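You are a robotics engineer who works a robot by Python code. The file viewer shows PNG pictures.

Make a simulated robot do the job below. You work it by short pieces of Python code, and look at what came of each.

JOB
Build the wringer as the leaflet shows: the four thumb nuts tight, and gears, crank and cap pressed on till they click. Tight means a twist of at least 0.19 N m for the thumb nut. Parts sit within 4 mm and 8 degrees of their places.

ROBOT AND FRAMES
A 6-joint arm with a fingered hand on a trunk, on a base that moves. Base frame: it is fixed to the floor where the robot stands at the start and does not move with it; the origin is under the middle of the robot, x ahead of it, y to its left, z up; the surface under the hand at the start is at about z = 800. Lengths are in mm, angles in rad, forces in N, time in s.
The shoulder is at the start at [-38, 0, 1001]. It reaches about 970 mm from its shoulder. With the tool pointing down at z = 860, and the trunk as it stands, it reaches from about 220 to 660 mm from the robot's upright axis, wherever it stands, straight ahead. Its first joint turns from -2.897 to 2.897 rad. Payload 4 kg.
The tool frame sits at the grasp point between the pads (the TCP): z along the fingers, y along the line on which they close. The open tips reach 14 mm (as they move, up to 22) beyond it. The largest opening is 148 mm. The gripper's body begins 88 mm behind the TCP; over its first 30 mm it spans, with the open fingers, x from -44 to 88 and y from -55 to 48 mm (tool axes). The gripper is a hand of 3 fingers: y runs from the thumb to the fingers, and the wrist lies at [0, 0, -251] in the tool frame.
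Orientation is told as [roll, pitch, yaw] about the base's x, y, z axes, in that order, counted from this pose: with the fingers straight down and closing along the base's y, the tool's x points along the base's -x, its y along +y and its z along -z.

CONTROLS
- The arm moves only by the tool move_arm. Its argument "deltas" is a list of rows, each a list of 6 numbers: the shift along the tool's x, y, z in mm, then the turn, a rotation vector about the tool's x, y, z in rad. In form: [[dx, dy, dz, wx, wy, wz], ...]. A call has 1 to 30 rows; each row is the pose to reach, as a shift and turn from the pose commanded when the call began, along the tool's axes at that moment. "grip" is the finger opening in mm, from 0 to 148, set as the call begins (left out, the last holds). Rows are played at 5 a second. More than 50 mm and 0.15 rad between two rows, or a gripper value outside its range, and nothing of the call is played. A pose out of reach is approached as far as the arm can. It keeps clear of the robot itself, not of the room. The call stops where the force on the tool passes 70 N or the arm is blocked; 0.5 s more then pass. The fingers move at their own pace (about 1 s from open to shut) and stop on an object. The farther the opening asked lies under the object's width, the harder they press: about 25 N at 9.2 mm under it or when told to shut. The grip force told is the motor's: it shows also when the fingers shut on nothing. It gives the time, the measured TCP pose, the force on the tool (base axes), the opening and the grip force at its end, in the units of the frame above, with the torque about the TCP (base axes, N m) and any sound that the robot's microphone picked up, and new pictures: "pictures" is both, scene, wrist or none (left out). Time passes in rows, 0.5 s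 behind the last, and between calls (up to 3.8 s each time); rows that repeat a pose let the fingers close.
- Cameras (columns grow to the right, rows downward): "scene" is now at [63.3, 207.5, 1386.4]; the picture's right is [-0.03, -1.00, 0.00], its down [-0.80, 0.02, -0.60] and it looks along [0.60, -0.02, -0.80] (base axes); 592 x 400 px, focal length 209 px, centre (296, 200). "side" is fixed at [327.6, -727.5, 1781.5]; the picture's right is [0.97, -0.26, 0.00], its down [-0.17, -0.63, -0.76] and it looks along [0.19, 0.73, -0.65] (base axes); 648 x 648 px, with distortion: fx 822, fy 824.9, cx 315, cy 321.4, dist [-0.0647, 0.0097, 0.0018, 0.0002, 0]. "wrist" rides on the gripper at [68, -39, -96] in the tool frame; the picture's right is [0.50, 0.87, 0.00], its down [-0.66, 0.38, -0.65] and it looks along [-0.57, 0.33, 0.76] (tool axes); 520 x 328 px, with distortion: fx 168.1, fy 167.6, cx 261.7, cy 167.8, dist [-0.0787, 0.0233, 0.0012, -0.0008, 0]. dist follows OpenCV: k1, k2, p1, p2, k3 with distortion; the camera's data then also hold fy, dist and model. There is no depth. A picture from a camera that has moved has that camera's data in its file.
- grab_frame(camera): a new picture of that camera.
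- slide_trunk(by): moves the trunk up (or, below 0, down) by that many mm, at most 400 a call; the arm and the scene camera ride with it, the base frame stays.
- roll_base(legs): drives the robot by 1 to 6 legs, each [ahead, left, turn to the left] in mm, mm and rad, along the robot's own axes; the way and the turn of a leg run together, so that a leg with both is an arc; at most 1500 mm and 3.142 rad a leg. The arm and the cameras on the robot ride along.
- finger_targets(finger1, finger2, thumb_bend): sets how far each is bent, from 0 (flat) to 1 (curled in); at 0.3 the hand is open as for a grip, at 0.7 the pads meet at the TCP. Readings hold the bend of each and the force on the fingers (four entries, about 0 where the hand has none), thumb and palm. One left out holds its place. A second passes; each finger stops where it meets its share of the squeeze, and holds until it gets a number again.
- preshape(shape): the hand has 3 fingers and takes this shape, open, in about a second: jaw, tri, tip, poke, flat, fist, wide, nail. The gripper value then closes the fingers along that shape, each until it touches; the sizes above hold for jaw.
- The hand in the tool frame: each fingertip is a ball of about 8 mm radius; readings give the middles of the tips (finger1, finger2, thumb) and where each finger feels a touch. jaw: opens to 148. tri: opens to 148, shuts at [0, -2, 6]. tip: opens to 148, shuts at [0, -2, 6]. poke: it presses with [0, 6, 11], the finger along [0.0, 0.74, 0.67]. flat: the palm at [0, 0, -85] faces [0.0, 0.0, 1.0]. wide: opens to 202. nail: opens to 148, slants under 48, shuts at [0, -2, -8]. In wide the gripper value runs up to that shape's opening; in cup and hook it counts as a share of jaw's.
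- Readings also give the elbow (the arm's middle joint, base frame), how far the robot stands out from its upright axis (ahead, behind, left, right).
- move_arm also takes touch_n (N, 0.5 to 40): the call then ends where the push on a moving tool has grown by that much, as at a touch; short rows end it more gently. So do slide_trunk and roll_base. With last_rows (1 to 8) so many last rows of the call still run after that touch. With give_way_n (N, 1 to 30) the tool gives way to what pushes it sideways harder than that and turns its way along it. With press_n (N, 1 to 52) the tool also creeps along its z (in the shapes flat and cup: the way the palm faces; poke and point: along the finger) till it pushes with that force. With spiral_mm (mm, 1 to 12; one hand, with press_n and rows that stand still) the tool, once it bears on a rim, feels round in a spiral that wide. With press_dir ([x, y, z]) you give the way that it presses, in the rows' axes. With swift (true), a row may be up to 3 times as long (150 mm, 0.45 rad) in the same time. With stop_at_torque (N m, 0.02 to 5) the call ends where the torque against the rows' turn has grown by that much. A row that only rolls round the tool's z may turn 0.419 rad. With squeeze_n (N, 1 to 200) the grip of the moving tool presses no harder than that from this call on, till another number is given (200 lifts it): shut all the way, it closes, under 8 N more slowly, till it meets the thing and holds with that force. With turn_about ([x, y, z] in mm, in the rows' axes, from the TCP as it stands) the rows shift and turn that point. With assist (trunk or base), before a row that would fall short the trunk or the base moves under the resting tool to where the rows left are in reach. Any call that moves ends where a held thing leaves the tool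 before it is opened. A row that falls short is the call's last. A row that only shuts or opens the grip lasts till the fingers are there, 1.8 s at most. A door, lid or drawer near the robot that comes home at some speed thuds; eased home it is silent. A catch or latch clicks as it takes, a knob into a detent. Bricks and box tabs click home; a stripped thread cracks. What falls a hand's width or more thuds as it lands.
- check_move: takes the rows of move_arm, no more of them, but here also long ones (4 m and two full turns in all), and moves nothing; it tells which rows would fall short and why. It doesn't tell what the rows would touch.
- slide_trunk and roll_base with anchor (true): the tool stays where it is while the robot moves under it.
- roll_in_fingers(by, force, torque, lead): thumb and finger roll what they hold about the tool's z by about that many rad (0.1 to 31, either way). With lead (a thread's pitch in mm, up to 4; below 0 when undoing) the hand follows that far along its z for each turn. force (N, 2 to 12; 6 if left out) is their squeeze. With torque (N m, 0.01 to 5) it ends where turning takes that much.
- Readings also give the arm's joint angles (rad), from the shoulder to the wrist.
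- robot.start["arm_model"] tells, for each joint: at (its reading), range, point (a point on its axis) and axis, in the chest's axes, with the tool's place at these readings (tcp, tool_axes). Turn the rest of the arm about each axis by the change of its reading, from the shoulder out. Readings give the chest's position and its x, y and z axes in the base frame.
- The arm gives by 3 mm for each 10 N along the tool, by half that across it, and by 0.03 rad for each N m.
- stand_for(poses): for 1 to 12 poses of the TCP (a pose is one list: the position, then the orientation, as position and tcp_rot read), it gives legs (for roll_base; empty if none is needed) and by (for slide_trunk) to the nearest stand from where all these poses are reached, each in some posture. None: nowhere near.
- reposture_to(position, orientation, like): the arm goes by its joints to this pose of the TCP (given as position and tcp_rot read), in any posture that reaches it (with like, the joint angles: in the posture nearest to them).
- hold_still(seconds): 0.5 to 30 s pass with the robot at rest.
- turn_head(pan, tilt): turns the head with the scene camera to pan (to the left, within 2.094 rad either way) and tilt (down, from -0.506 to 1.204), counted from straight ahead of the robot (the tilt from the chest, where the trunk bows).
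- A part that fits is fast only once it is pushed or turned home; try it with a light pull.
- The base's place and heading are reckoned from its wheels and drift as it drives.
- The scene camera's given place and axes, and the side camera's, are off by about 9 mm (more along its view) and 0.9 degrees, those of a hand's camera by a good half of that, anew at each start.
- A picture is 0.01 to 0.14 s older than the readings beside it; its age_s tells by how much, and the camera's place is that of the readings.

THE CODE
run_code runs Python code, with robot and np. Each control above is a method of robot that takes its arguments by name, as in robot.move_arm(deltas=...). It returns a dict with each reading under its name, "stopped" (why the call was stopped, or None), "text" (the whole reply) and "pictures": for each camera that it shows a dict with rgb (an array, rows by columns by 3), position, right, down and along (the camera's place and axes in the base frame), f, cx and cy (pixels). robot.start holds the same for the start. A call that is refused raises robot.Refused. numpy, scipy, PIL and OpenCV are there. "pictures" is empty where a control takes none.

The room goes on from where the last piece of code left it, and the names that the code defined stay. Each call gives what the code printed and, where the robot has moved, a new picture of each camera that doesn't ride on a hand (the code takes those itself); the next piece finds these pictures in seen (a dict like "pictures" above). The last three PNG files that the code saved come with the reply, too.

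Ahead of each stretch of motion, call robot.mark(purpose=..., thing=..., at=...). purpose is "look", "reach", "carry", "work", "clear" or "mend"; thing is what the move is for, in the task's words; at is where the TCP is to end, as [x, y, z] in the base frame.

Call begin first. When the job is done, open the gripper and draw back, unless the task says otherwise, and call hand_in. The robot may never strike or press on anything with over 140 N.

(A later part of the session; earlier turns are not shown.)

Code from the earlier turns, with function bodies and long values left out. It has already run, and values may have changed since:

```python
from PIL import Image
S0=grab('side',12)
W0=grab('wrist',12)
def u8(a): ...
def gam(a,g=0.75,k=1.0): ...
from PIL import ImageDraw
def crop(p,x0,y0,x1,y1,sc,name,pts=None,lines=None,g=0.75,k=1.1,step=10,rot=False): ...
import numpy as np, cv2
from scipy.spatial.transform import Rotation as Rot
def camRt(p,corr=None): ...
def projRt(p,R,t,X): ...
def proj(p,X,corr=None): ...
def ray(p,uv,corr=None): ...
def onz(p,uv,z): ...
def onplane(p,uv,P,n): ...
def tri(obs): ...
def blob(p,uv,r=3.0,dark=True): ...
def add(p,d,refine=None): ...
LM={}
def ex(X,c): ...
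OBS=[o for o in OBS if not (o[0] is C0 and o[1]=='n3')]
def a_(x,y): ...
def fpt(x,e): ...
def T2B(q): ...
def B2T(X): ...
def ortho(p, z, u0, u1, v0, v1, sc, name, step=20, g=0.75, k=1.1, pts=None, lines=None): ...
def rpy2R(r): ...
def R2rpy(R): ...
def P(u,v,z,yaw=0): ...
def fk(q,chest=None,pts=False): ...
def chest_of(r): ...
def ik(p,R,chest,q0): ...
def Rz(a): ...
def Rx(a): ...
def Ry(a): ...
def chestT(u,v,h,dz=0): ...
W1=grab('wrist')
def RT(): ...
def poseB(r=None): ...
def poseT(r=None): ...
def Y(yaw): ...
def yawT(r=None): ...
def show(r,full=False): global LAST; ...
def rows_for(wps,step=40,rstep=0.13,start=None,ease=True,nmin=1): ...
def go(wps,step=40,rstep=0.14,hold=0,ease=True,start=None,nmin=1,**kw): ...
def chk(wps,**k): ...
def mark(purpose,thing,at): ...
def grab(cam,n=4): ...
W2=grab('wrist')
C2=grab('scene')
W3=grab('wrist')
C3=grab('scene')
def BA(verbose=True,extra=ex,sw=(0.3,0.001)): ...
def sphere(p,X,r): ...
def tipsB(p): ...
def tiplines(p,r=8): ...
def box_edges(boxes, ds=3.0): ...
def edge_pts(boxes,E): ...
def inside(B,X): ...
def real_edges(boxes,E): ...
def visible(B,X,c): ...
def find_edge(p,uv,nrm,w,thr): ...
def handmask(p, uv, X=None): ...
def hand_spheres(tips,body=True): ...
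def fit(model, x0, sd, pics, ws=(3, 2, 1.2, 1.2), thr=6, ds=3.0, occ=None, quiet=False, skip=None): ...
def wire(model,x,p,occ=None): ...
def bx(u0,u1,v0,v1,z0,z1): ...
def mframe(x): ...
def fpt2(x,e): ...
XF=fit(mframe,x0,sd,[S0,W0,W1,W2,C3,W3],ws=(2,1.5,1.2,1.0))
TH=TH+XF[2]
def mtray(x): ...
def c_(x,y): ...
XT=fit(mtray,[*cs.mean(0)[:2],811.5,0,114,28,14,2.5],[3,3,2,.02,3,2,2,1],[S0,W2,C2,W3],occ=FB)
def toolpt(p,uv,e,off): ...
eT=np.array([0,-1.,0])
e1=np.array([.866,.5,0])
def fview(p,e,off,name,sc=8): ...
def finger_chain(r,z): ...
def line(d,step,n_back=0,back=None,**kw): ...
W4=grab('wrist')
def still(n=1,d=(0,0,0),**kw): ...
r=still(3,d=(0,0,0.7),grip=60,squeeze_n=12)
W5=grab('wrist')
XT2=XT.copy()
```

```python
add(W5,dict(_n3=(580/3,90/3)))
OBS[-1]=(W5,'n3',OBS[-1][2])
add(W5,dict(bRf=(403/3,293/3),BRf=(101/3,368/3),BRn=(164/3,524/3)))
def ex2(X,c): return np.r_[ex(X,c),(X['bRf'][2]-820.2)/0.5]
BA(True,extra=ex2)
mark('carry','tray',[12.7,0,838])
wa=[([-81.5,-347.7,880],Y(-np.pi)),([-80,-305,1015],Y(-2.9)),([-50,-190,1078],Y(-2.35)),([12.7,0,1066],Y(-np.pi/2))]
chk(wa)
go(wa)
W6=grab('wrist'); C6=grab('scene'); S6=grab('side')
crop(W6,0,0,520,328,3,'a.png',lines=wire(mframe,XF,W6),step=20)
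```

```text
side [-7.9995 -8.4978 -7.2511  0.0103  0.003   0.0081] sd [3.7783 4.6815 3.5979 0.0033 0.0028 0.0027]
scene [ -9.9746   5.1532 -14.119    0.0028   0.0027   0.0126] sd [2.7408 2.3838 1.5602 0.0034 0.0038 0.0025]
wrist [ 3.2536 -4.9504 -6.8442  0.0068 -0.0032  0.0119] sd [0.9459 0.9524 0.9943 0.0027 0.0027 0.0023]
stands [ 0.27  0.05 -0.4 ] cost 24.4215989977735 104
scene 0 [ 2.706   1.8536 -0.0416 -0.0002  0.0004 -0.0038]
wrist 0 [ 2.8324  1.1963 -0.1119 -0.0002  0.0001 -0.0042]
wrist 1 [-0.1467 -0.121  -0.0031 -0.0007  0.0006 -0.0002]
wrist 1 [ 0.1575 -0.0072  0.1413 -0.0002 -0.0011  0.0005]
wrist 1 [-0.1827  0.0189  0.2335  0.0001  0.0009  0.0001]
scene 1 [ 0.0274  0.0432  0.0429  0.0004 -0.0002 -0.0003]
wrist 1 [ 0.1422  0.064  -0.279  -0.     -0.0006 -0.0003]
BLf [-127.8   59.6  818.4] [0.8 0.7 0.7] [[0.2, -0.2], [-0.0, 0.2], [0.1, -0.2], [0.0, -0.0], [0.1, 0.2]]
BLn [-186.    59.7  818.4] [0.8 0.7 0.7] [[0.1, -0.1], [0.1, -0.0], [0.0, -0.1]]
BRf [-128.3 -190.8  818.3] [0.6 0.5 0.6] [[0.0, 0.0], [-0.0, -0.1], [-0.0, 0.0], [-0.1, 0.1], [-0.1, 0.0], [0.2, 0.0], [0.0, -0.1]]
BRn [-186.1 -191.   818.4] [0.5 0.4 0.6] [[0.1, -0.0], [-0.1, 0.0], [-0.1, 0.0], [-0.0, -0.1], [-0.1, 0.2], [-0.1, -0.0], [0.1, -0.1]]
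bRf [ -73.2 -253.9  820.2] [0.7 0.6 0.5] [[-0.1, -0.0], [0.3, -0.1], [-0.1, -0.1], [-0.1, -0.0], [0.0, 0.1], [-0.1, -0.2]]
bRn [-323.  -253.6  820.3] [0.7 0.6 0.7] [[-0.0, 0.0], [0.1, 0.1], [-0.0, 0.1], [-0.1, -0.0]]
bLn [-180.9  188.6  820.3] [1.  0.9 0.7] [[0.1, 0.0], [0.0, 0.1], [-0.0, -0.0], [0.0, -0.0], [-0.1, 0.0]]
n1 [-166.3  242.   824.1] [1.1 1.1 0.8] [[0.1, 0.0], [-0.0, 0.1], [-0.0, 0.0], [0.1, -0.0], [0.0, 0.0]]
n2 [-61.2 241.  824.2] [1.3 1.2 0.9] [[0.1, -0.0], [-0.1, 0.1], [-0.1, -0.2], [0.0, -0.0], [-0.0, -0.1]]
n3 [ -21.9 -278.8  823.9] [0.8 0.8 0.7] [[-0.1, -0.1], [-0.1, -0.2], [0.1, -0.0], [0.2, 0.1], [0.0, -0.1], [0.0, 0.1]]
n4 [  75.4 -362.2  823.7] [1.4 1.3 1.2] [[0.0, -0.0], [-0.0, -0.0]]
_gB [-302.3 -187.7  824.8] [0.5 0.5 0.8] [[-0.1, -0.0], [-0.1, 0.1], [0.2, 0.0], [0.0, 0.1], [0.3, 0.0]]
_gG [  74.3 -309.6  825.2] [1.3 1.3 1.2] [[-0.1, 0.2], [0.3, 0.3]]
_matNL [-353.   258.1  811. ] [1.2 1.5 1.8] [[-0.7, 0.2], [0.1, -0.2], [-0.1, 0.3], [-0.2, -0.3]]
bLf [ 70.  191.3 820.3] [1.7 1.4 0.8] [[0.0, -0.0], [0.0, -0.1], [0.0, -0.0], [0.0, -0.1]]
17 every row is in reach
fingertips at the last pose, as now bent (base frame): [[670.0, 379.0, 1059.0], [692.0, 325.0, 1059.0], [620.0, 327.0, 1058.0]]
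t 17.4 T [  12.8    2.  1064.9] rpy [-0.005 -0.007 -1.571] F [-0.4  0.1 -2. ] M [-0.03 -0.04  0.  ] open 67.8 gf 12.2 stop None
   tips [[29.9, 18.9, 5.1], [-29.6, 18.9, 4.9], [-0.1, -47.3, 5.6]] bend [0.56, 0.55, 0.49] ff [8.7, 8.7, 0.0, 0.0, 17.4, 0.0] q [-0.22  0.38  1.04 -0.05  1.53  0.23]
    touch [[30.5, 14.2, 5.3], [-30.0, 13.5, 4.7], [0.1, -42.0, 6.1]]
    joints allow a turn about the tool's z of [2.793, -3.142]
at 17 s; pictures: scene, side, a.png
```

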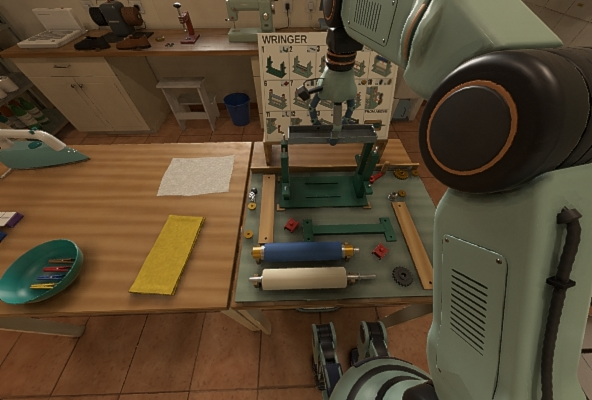

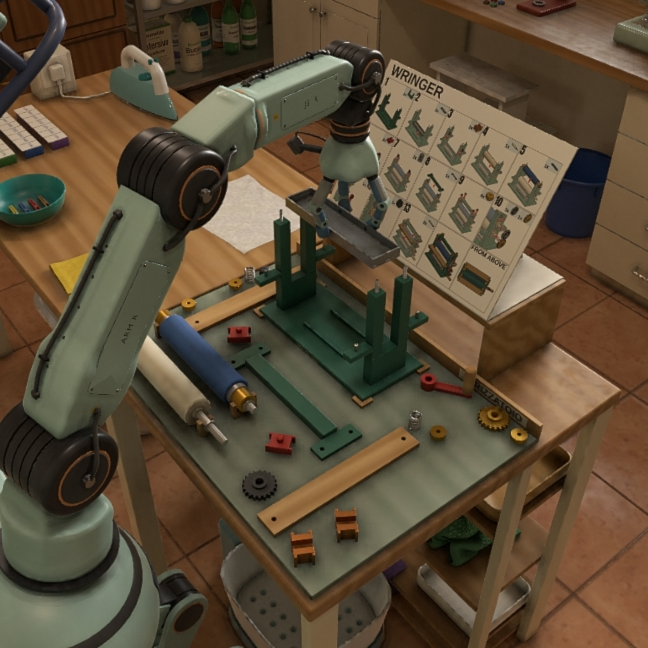

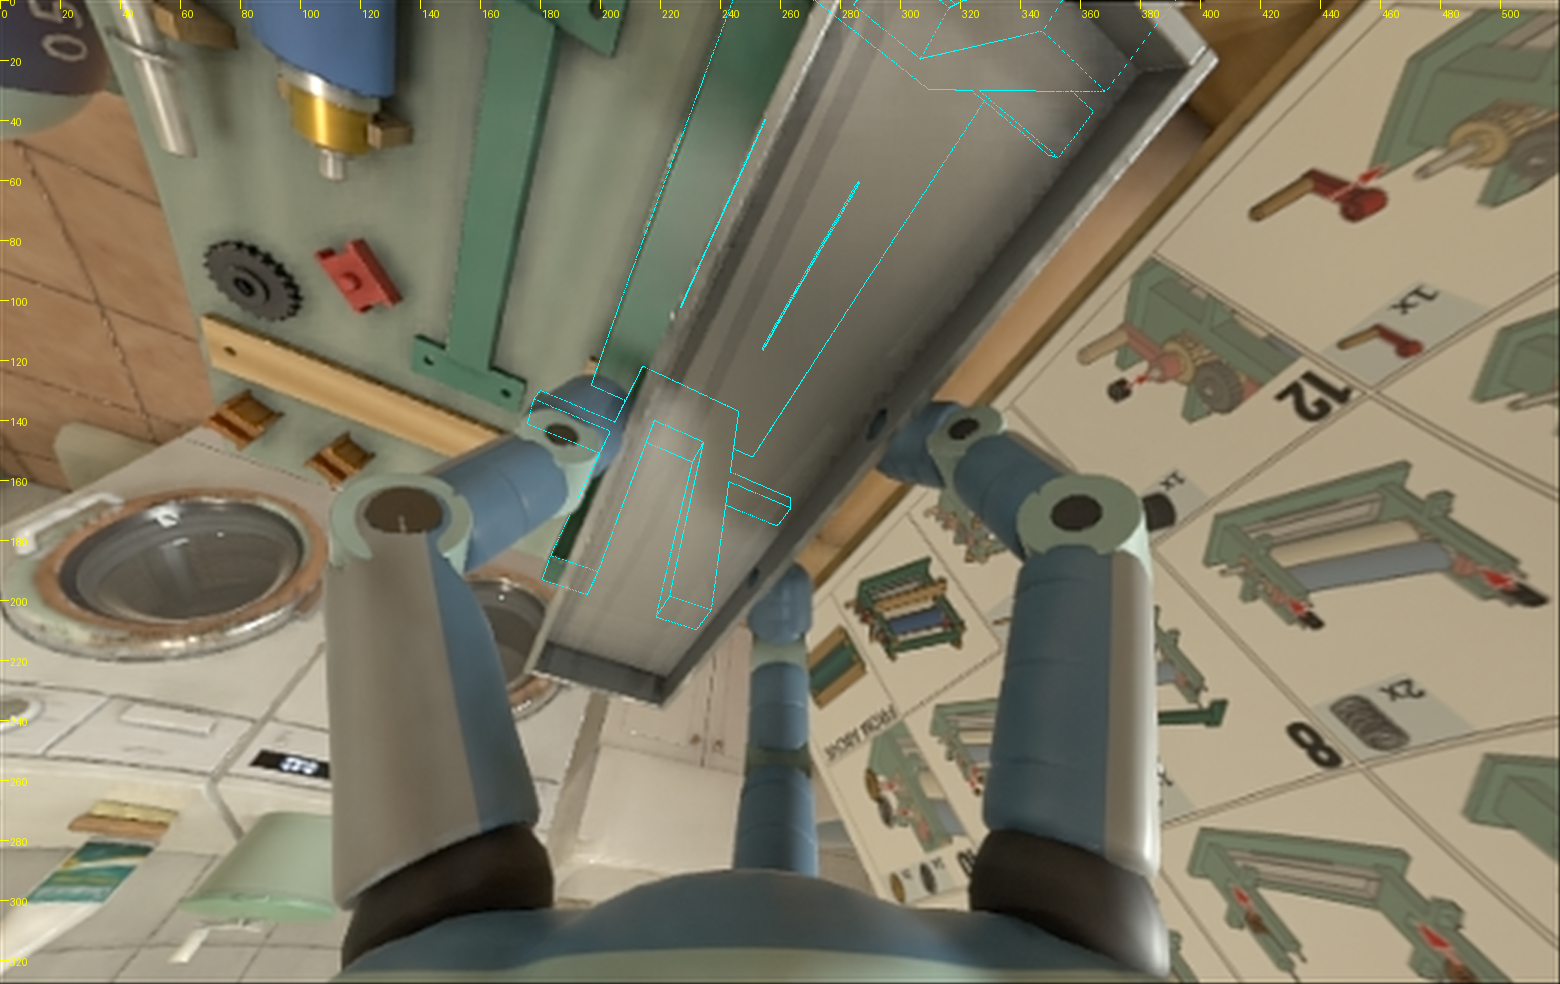

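```python
sdF=[2,2,.01,2,2,2,1,1,1,1,2,2,3,3,3,1,3,0,0,0]
XF[17:]=[30,33,5]
XF=fit(mframe,XF,sdF,[S0,W0,W1,W2,C3],ws=(1.5,1.2,1.0))
O=T2B([XF[0],XF[1],0]); TH=TH+XF[2]; XF[:3]=0; print(O,TH); FB=mframe(XF)[0]
def mtray(x):
    u,v,z,th,hl,hw,h,t,a,b=x
    return [bx(-hl,hl,-hw,hw,0,2),bx(-hl,hl,-hw,-hw+t,2,h),bx(-hl,hl,hw-t,hw,2,h),bx(-hl,-hl+t,-hw+t,hw-t,2,h),bx(hl-t,hl,-hw+t,hw-t,2,h)],Rz(th)@Rx(a)@Ry(b),np.array([u,v,z])
Xa=fit(mtray,[-81.5,-335.3,812,0,114,28,15,2.5,0,0],[2,2,0,.02,2,1,2,0,0,0],[S0,W2,C2,W3,W4],occ=FB,ws=(2,1.5,1))
p,R=poseT(); c=p+R@[0,-14.1,16.3]; print(p,c)
Xb=fit(mtray,np.r_[c,np.pi/2,Xa[4:8],0,0],[2,2,2,.02,0,0,0,0,.03,.02],[S6,C6,W6],ws=(3,2,1.2))
crop(S6,260,160,430,300,8,'a.png',lines=wire(mtray,Xb,S6)+wire(mframe,XF,S6))
crop(W6,160,0,420,250,5,'b.png',lines=wire(mtray,Xb,W6))
im=crop(W6,340,0,520,150,8,None,step=0); im.rotate(135,expand=True,resample=Image.BICUBIC).save('c.png')
```

```text
fit [  -0.354   -0.469   -0.001  822.139  149.347   68.453  125.111   28.325   10.852    9.606 1011.196  880.331   85.05   899.652  909.861    9.569   59.241   30.      33.       5.   ] 
  sd [0.047 0.031 0.    0.075 0.109 0.056 0.035 0.043 0.049 0.037 0.083 0.188 0.122 0.156 0.097 0.067 0.29  0.    0.    0.   ] n [1523, 1221, 1353, 661, 1471] rms 0.29
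[650.56777156 338.95474384   0.        ] 0.38890631351782495
fit [ -82.001 -335.392  812.      -0.004  113.697   27.876   15.685    2.5      0.       0.   ] 
  sd [0.048 0.019 0.    0.    0.049 0.019 0.051 0.    0.    0.   ] n [560, 510, 448, 514, 478] rms 0.43
[  13.14068586    2.44521319 1064.9       ] [  -1.04053082    2.31898752 1048.67110107]
fit [  -1.231   -0.191 1049.472    1.563  113.697   27.876   15.685    2.5     -0.017    0.008] 
  sd [0.033 0.08  0.058 0.    0.    0.    0.    0.    0.002 0.001] n [462, 482, 432] rms 0.42
at 17 s; pictures: a.png, b.png, c.png
```

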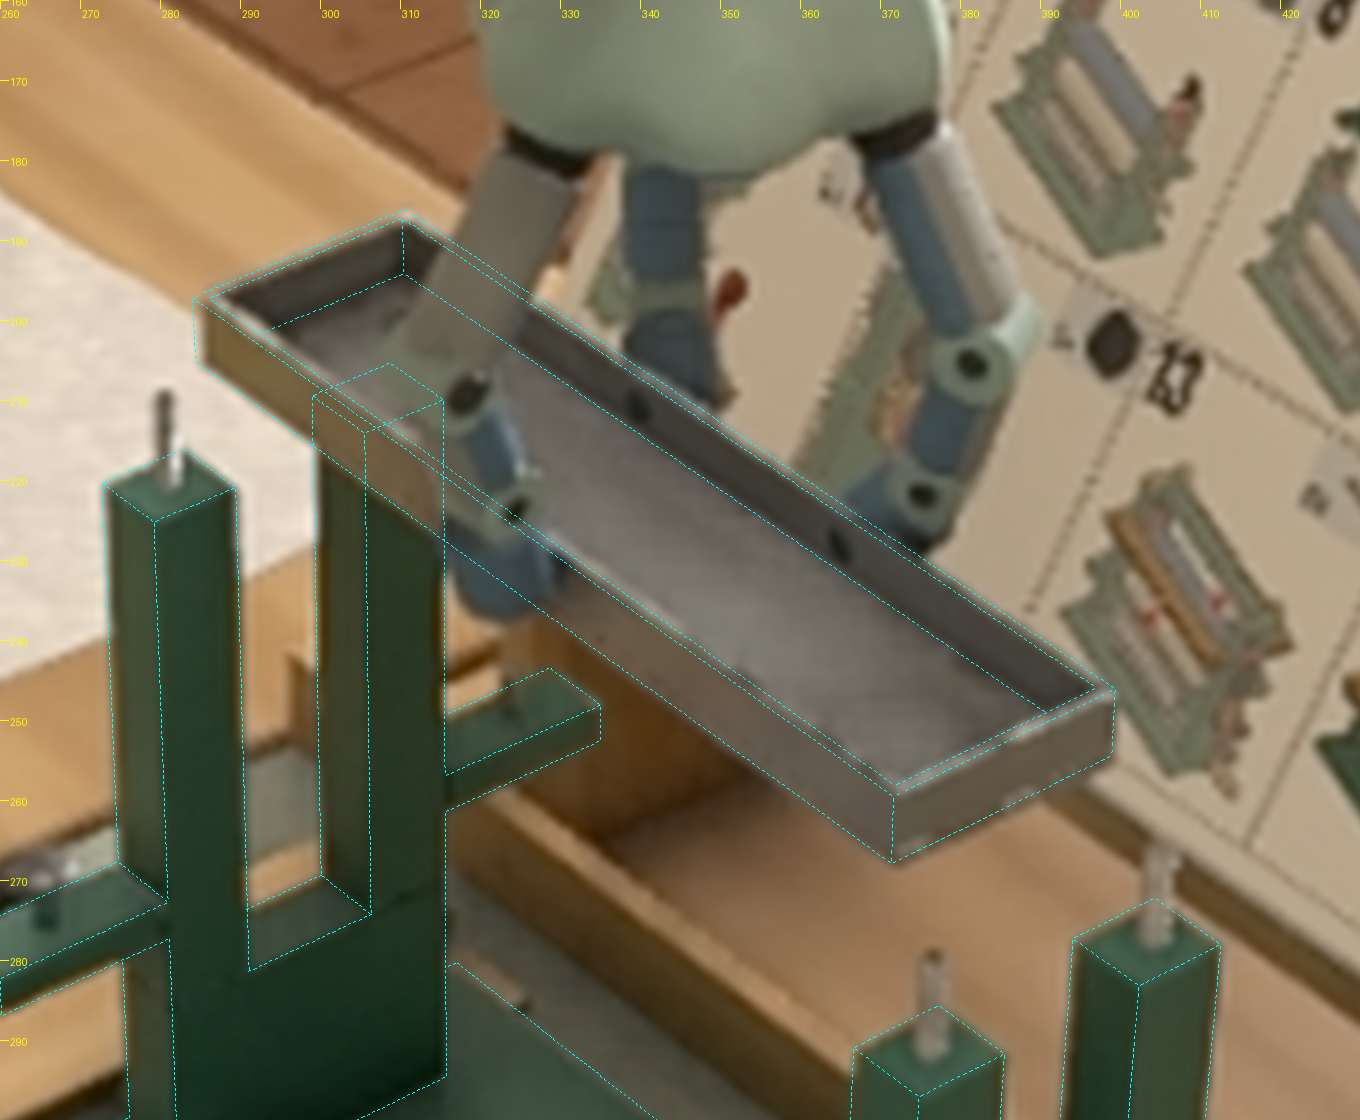

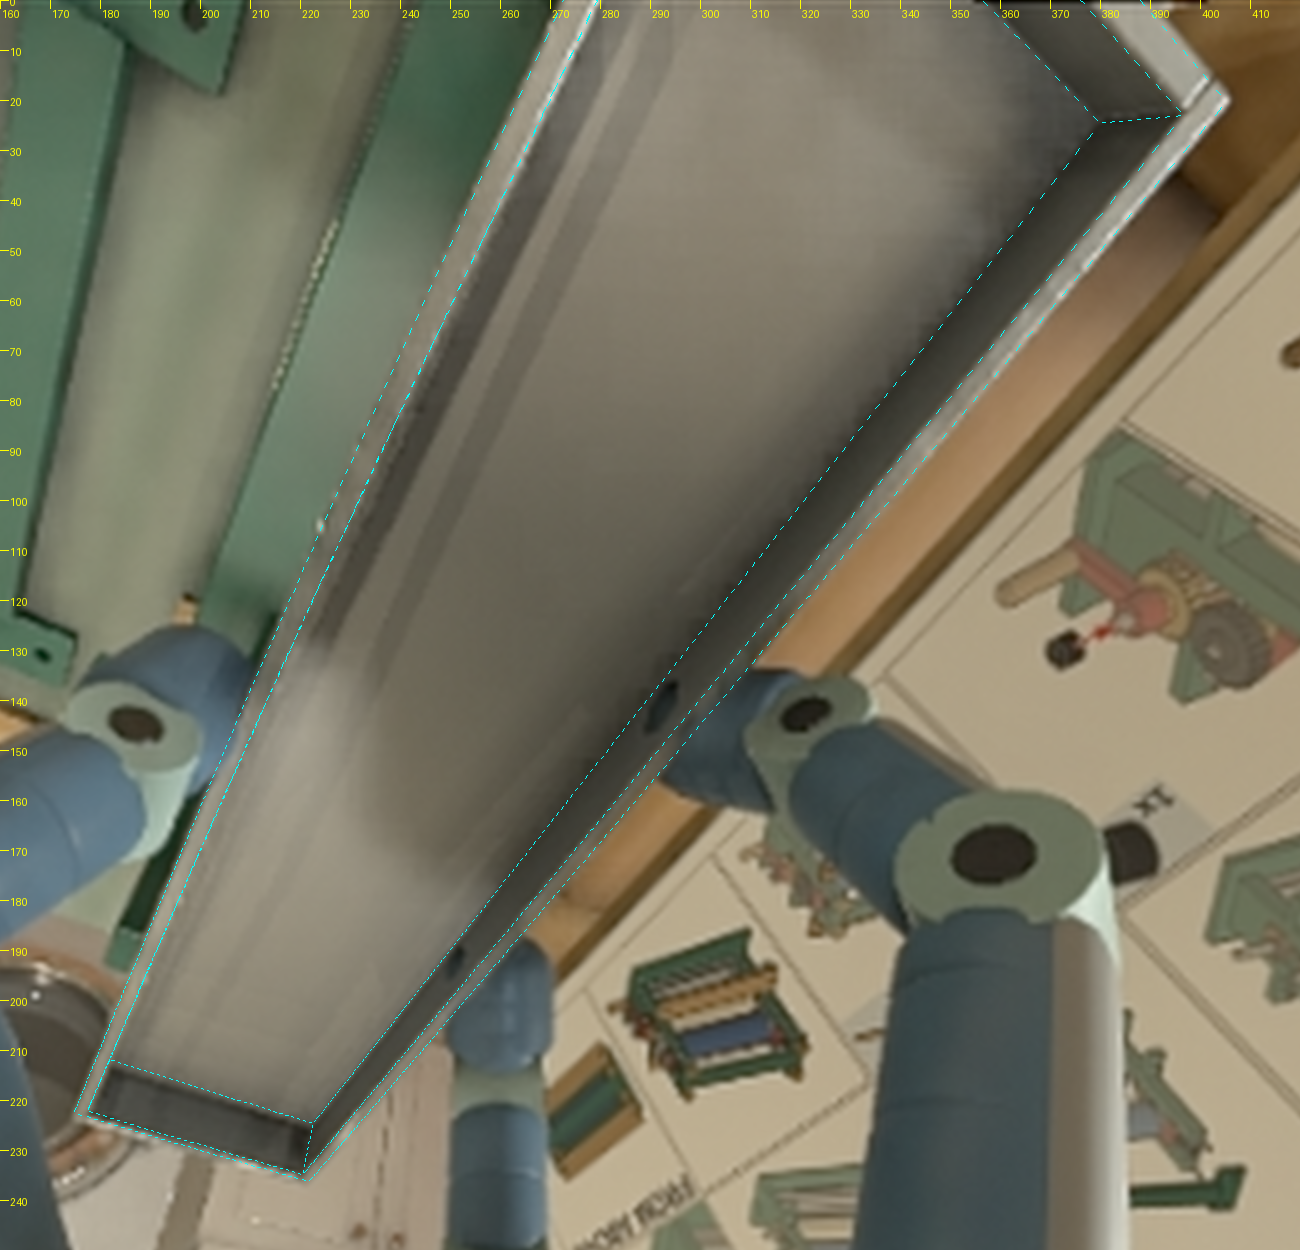

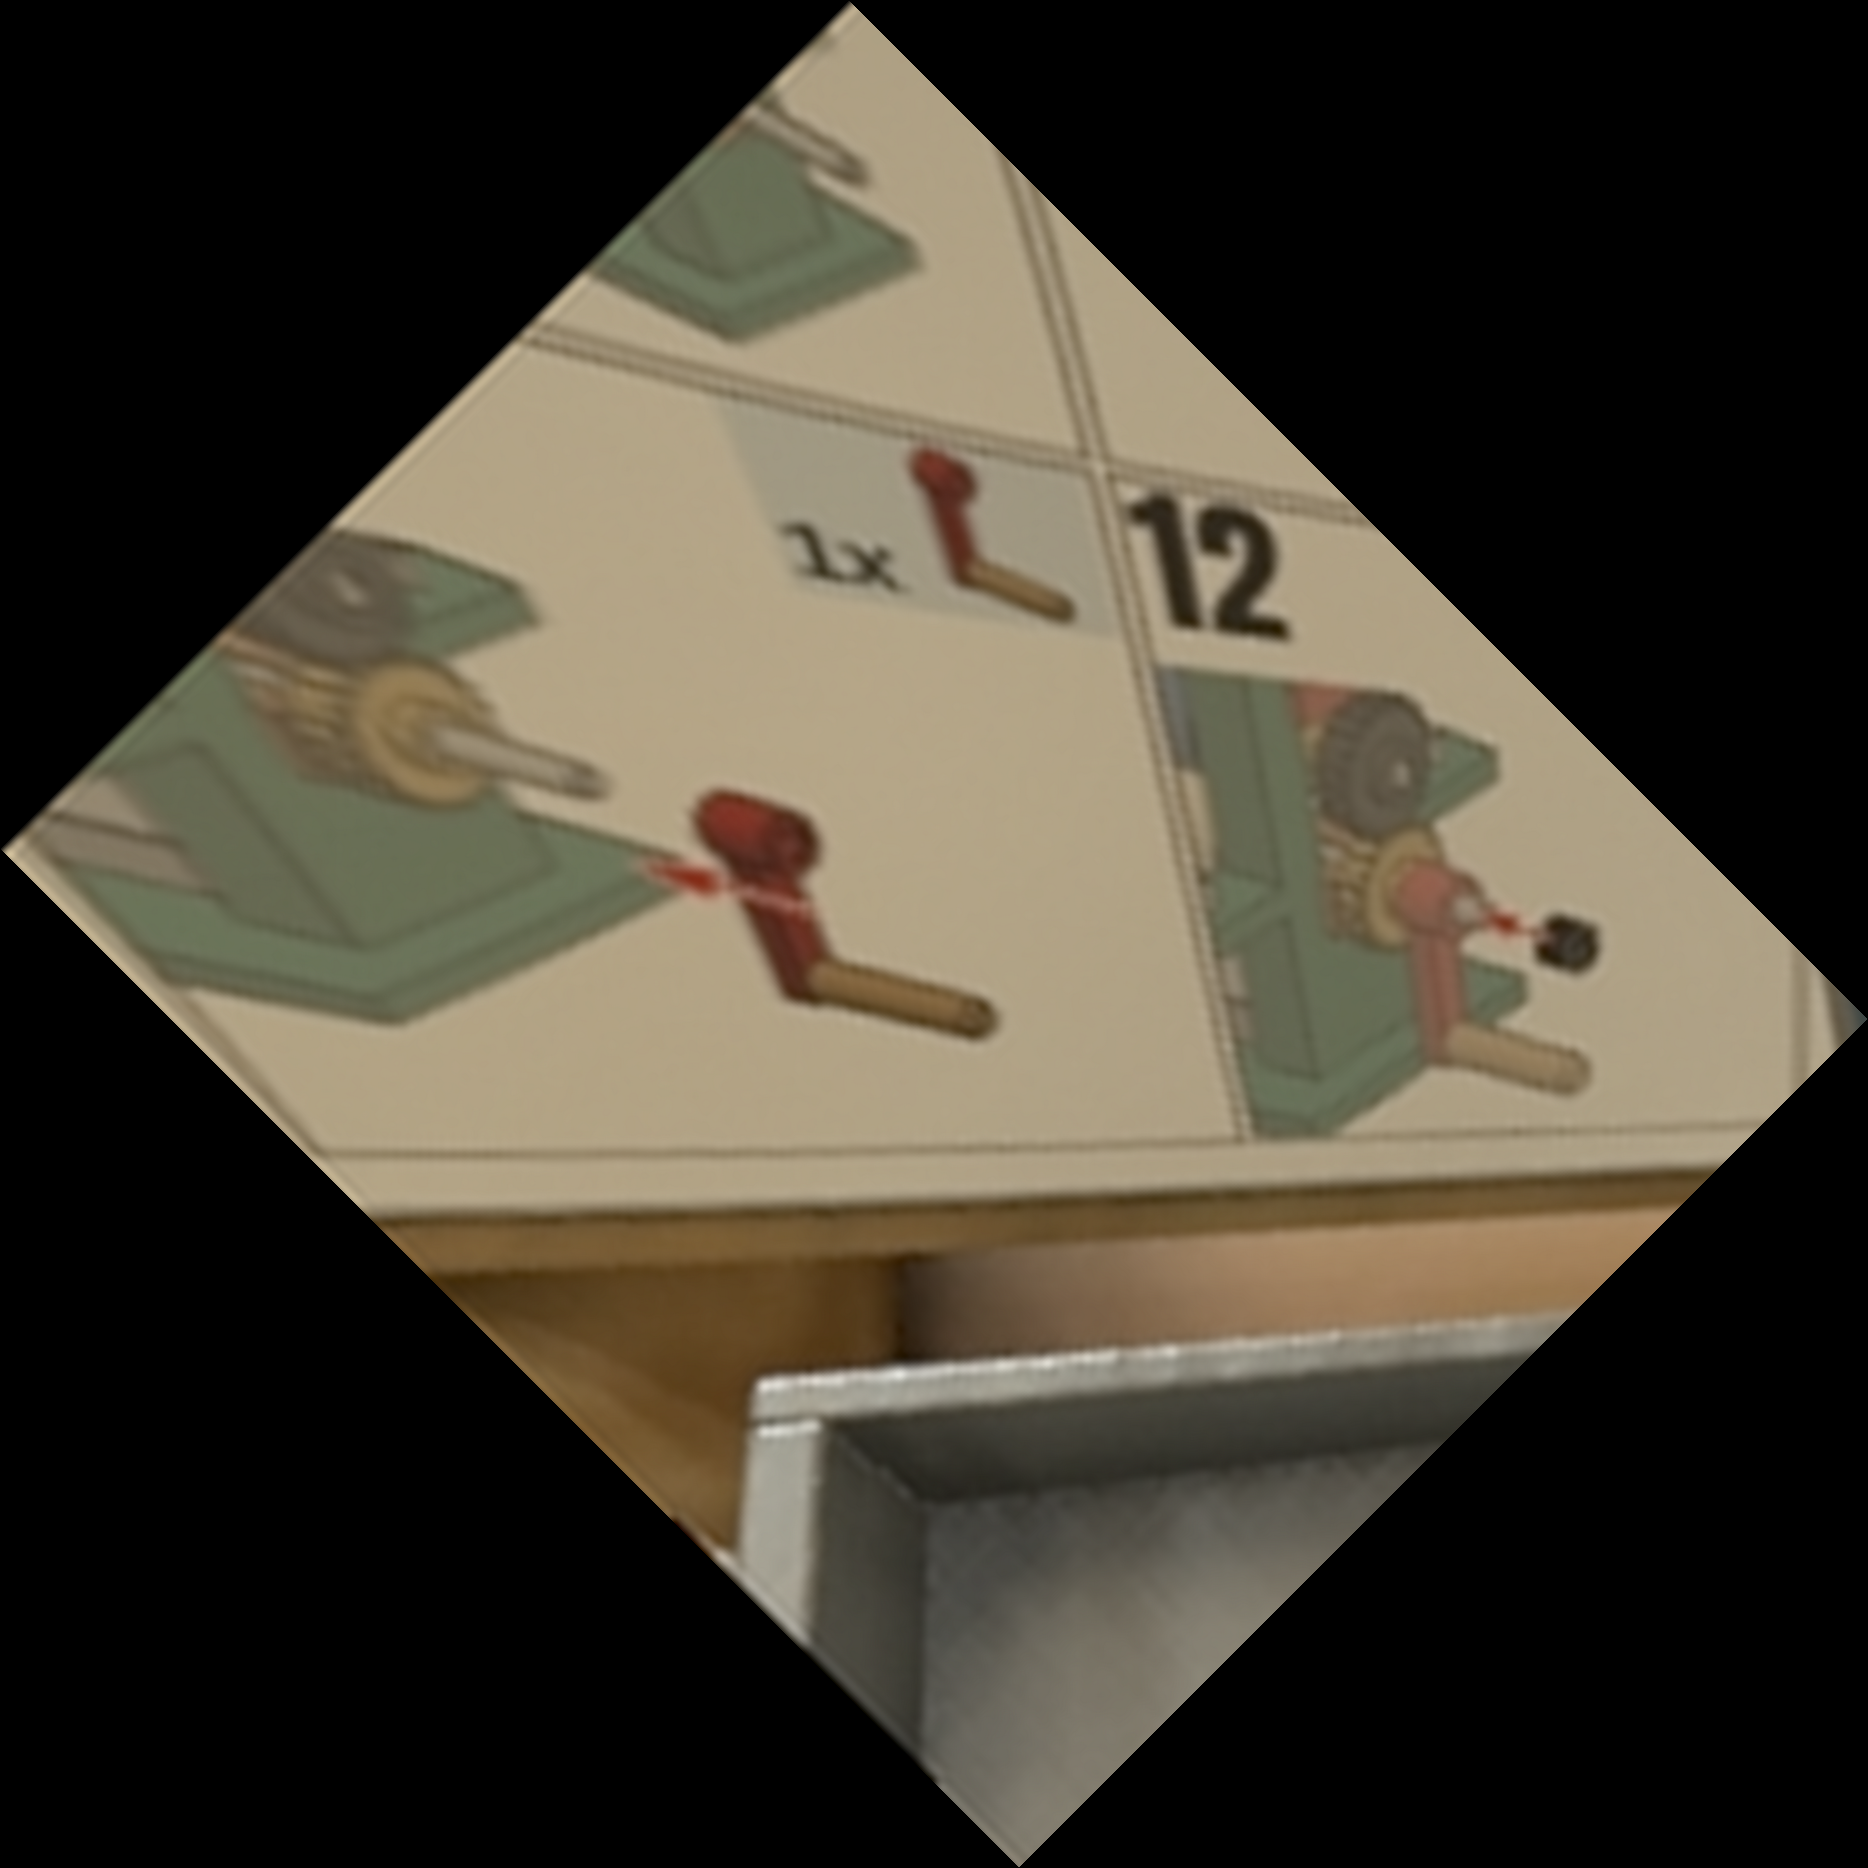

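```python
for ps in ([S6],[C6],[S6,C6],[W6]):
    fit(mtray,Xb,[2,2,2,.02,0,0,0,0,.03,.02],ps,ws=(2,1.2))
X5=fit(mtray,Xa,[2,2,2,.02,0,0,0,0,.03,.02],[W5],ws=(3,2,1.2))
def intool(p,X): return p['tcp'][1].T@(T2B(X)-p['tcp'][0])
print(intool(W5,X5[:3]))
X6=fit(mtray,Xb,[2,2,2,.02,0,0,0,0,.03,.02],[W6],ws=(2,1.2),quiet=True); print(intool(W6,X6[:3]))
for k,uv in dict(BLf=(596/3,9/3),BRn=(429/3,359/3),BRf=(505/3,393/3),bRn=(230/3,351/3),_gB=(247/3,287/3)).items():
    u=blob(W6,uv,3) if k[0]!='_' else np.array(uv); print(k,(u-proj(W6,LM[k])).round(2),(B2T(onz(W6,u,LM[k][2]))-B2T(LM[k])).round(1))
```

```text
fit [  -3.825   -4.984 1052.253    1.554  113.697   27.876   15.685    2.5     -0.014    0.016] 
  sd [1.765 2.124 1.812 0.002 0.    0.    0.    0.    0.004 0.002] n [468] rms 0.45
fit [  -2.971   -1.399 1050.549    1.567  113.697   27.876   15.685    2.5     -0.024   -0.003] 
  sd [1.064 0.232 0.745 0.008 0.    0.    0.    0.    0.005 0.006] n [488] rms 0.31
fit [  -0.994   -1.57  1049.327    1.556  113.697   27.876   15.685    2.5     -0.021    0.011] 
  sd [0.177 0.156 0.16  0.001 0.    0.    0.    0.    0.002 0.001] n [465, 485] rms 0.39
fit [  -1.512    0.172 1049.988    1.562  113.697   27.876   15.685    2.5      0.001    0.011] 
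  sd [0.058 0.075 0.109 0.001 0.    0.    0.    0.    0.004 0.001] n [380] rms 0.37
fit [ -82.269 -335.1    812.75    -0.001  113.697   27.876   15.685    2.5     -0.001    0.   ] 
  sd [0.062 0.033 0.067 0.    0.    0.    0.    0.    0.002 0.001] n [433] rms 0.28
[ -1.51030652 -12.11715375  15.58215658]
[ -2.1557383  -14.57985417  15.00008522]
BLf [-1.2  -3.95] [-2.8  3.4  0. ]
BRn [0.41 0.23] [ 0.9 -0.2  0. ]
BRf [0.6  0.19] [1.4 0.2 0. ]
bRn [1.11 0.43] [ 2.1 -0.   0. ]
_gB [1.92 0.67] [3.3 0.3 0. ]
at 17 s; pictures: none, as the robot has not moved
```

```python
def hold(pos,R):
    global HELD
    p,Rt=poseT(); HELD=(Rt.T@(np.array(pos,float)-p),Rt.T@R)
def tool_for(pos,R):
    Rt=R@HELD[1].T; return np.array(pos,float)-Rt@HELD[0],Rt
def objpose():
    p,Rt=poseT(); return p+Rt@HELD[0],Rt@HELD[1]
def showobj():
    p,R=objpose(); print('   obj',p.round(2),Rot.from_matrix(R).as_euler('xyz').round(3))
hold([-1.2,-0.7,1049.5],Rz(1.560)@Rx(-0.008)@Ry(0.010))
go([tool_for([0,0,1018],Rz(np.pi/2))],step=15); showobj()
p,R=objpose()
r=go([tool_for([0,0,1000],Rz(np.pi/2))],step=2.5,ease=False,touch_n=3); showobj()
```

```text
t 18.6 T [  15.     0.9 1032.3] rpy [-0.004  0.003 -1.563] F [ 0.3 -0.5 -1.8] M [-0.03 -0.04 -0.02] open 67.8 gf 12.3 stop None
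   tips [[29.9, 18.9, 5.1], [-29.6, 18.9, 4.9], [-0.1, -47.3, 5.6]] bend [0.56, 0.55, 0.49] ff [8.7, 8.7, 0.1, 0.0, 17.4, 0.0] q [-0.21  0.38  1.13 -0.04  1.44  0.22]
    touch [[30.1, 14.3, 4.9], [-29.9, 13.7, 4.4], [0.1, -42.0, 6.4]]
    joints allow a turn about the tool's z of [2.793, -3.142]
   obj [   0.7    -2.17 1016.86] [-0.009 -0.     1.567]
t 20.5 T [  14.9    2.9 1023.8] rpy [-0.012  0.009 -1.556] F [ 0.2 -2.   0.3] M [ 0.15 -0.03  0.03] open 67.7 gf 11.9 stop stopped in row 7: the force on the tool changed by as much as was asked; the commanded pose now lies on the row's line, as far along as the tool got
   tips [[28.6, 18.9, 5.4], [-30.3, 18.5, 4.8], [-0.1, -47.3, 5.6]] bend [0.56, 0.55, 0.49] ff [9.2, 7.9, 0.0, 0.1, 17.5, 0.1] q [-0.21  0.39  1.15 -0.03  1.42  0.21]
    touch [[29.3, 14.2, 5.6], [-30.6, 12.3, 6.3], [0.4, -43.7, 4.8]]
    joints allow a turn about the tool's z of [2.793, -3.142]
    stopped in row 7 the force on the tool changed by as much as was asked; the commanded pose now lies on the row's line, as far along as the tool got
   obj [   0.45   -0.17 1008.45] [-0.001 -0.006  1.574]
at 20 s; pictures: scene, side
```

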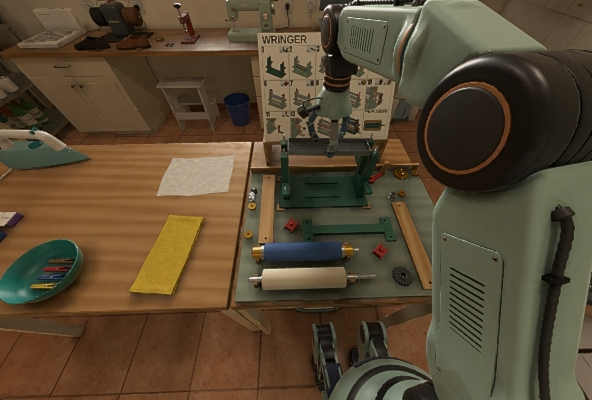

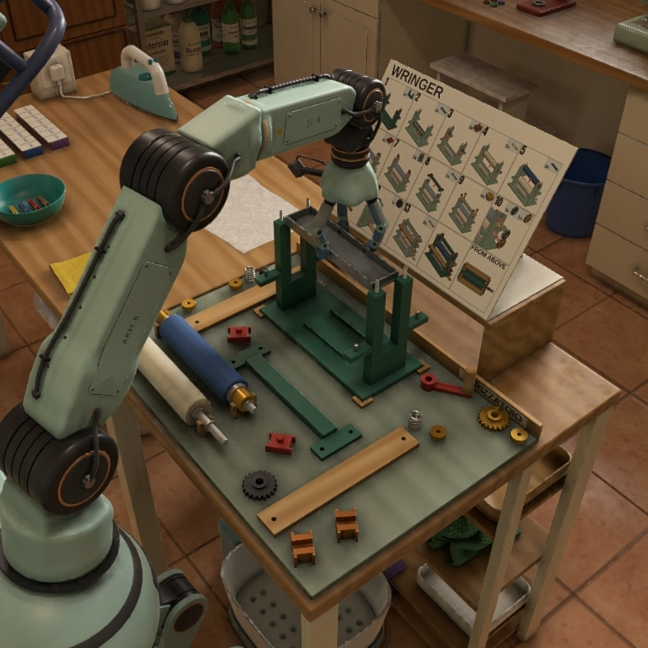

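```python
W7=grab('wrist'); C7=grab('scene'); S7=grab('side')
p,R=objpose(); x=np.r_[p,np.pi/2,Xa[4:8],0,0]
X7=fit(mtray,x,[2,2,2,.02,0,0,0,0,.03,.03],[S7,C7],ws=(2,1.2),occ=FB)
X7w=fit(mtray,x,[2,2,2,.02,0,0,0,0,.03,.03],[W7],ws=(3,2,1.2)); print(intool(W7,X7w[:3]))
crop(S7,265,190,420,310,9,'a.png')
crop(W7,0,0,520,328,3,'b.png',lines=wire(mframe,XF,W7),step=20)
crop(C7,270,125,390,175,12,'c.png')
```

```text
fit [  -1.286    0.316 1008.589    1.568  113.697   27.876   15.685    2.5      0.009   -0.024] 
  sd [0.207 0.189 0.198 0.002 0.    0.    0.    0.    0.003 0.001] n [447, 484] rms 0.39
fit [  -0.458    1.421 1006.521    1.554  113.697   27.876   15.685    2.5      0.018    0.001] 
  sd [0.058 0.095 0.12  0.001 0.    0.    0.    0.    0.004 0.001] n [374] rms 0.45
[ -1.43824999 -15.12344735  17.44942791]
at 20 s; pictures: a.png, b.png, c.png
```

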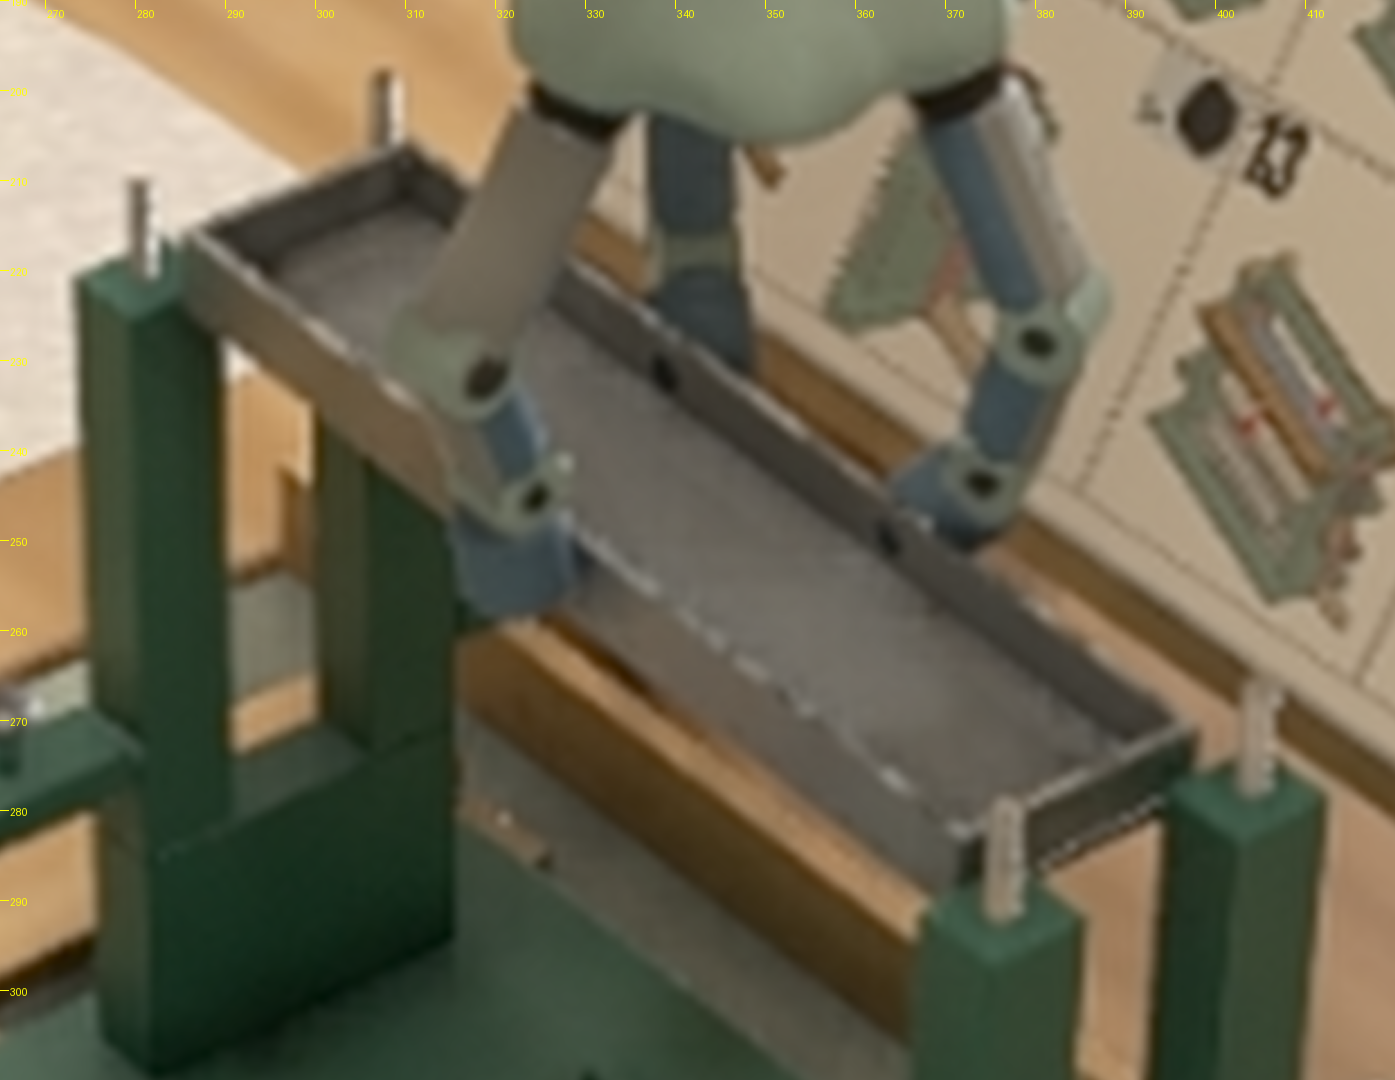

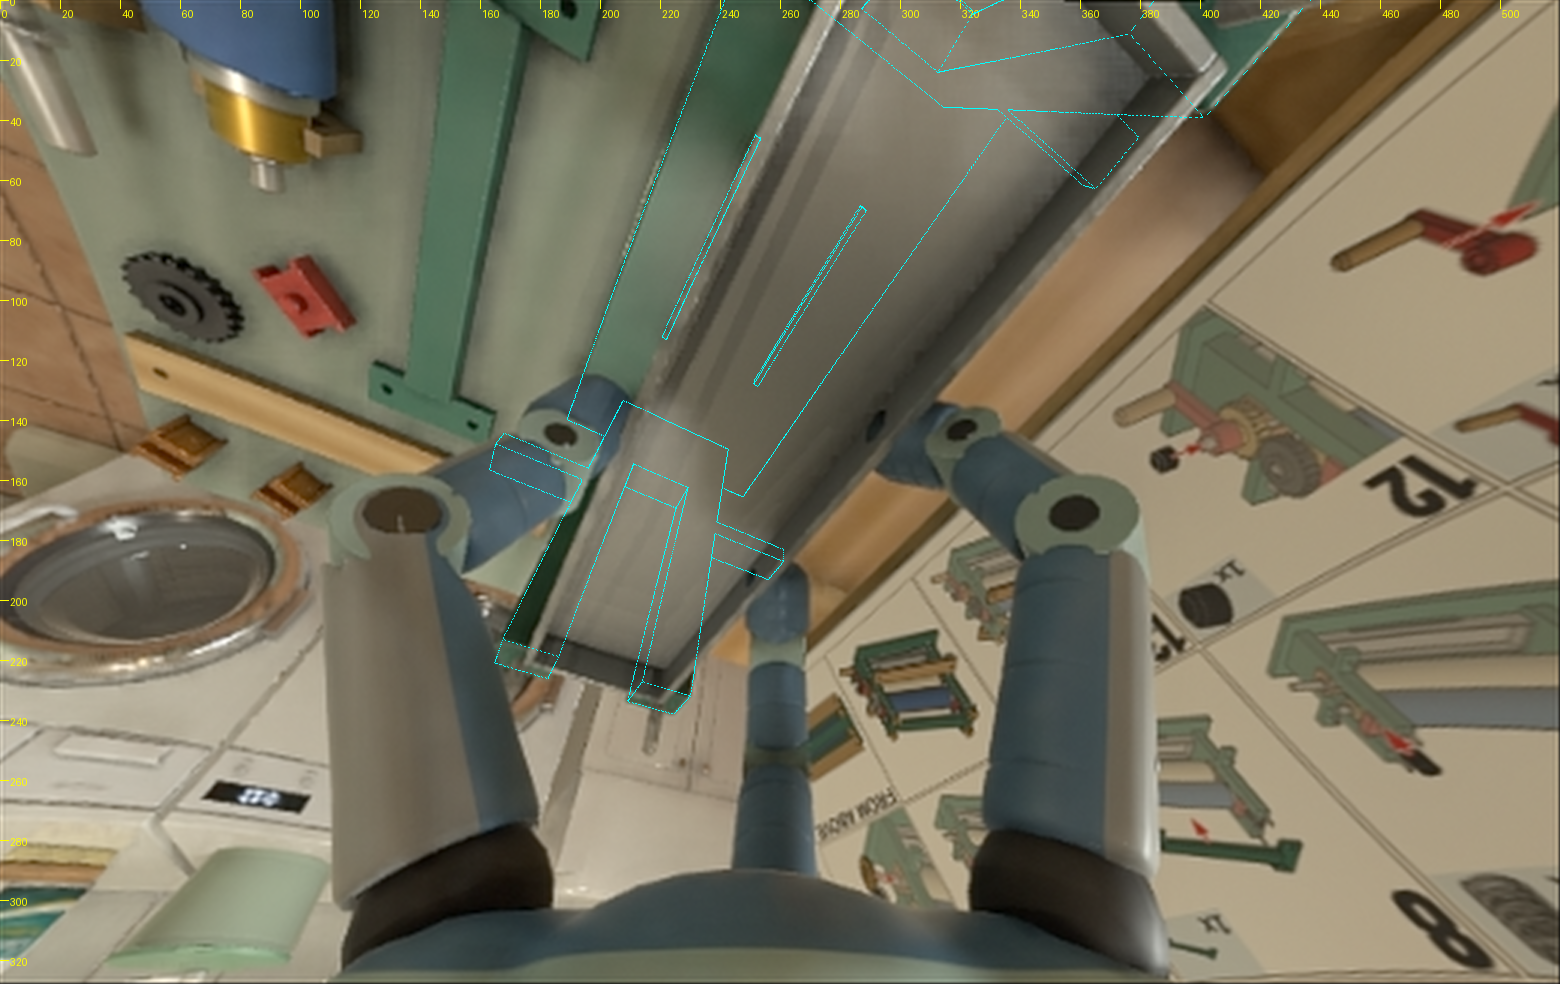

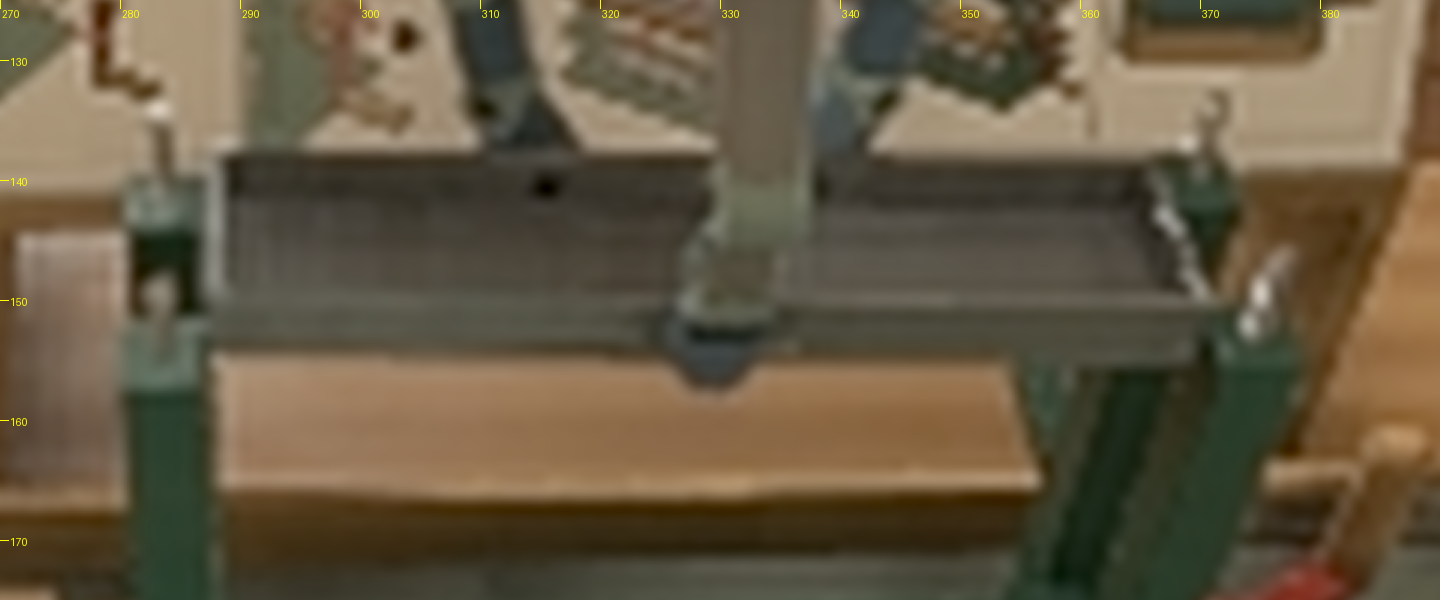

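```python
p,R=poseT()
r=go([(p+[0,-2.0,0.8],R)],hold=1); showobj()
r=line([0,0,-14],2,touch_n=3); showobj()
```

```text
t 21.1 T [  15.3    1.4 1022.6] rpy [-0.012  0.005 -1.554] F [-0.6 -0.5 -1.5] M [ 0.   -0.04  0.  ] open 67.6 gf 11.3 stop None
   tips [[28.6, 18.9, 5.4], [-30.3, 18.5, 4.8], [-0.1, -47.3, 5.6]] bend [0.56, 0.55, 0.49] ff [8.5, 8.8, 0.1, 0.1, 17.2, 0.0] q [-0.21  0.39  1.15 -0.04  1.42  0.21]
    touch [[28.8, 14.0, 5.9], [-31.4, 12.8, 5.8], [-0.8, -42.5, 6.3]]
    joints allow a turn about the tool's z of [2.793, -3.142]
   obj [   0.89   -1.84 1007.26] [-0.001 -0.002  1.576]
t 22.9 T [  14.4    2.9 1008.2] rpy [-0.012  0.003 -1.554] F [ 0.3 -0.  -1.1] M [ 0.01 -0.05  0.  ] open 67.6 gf 12.1 stop None
   tips [[28.6, 18.9, 5.4], [-30.3, 18.5, 4.8], [-0.1, -47.3, 5.6]] bend [0.56, 0.55, 0.49] ff [8.6, 8.8, 0.0, 0.0, 17.2, 0.0] q [-0.21  0.39  1.19 -0.04  1.38  0.21]
    touch [[28.9, 14.3, 4.6], [-31.4, 12.3, 4.4], [-0.2, -41.8, 5.7]]
    joints allow a turn about the tool's z of [2.793, -3.142]
   obj [  0.01  -0.32 992.87] [-0.001  0.     1.576]
at 23 s; pictures: scene, side
```

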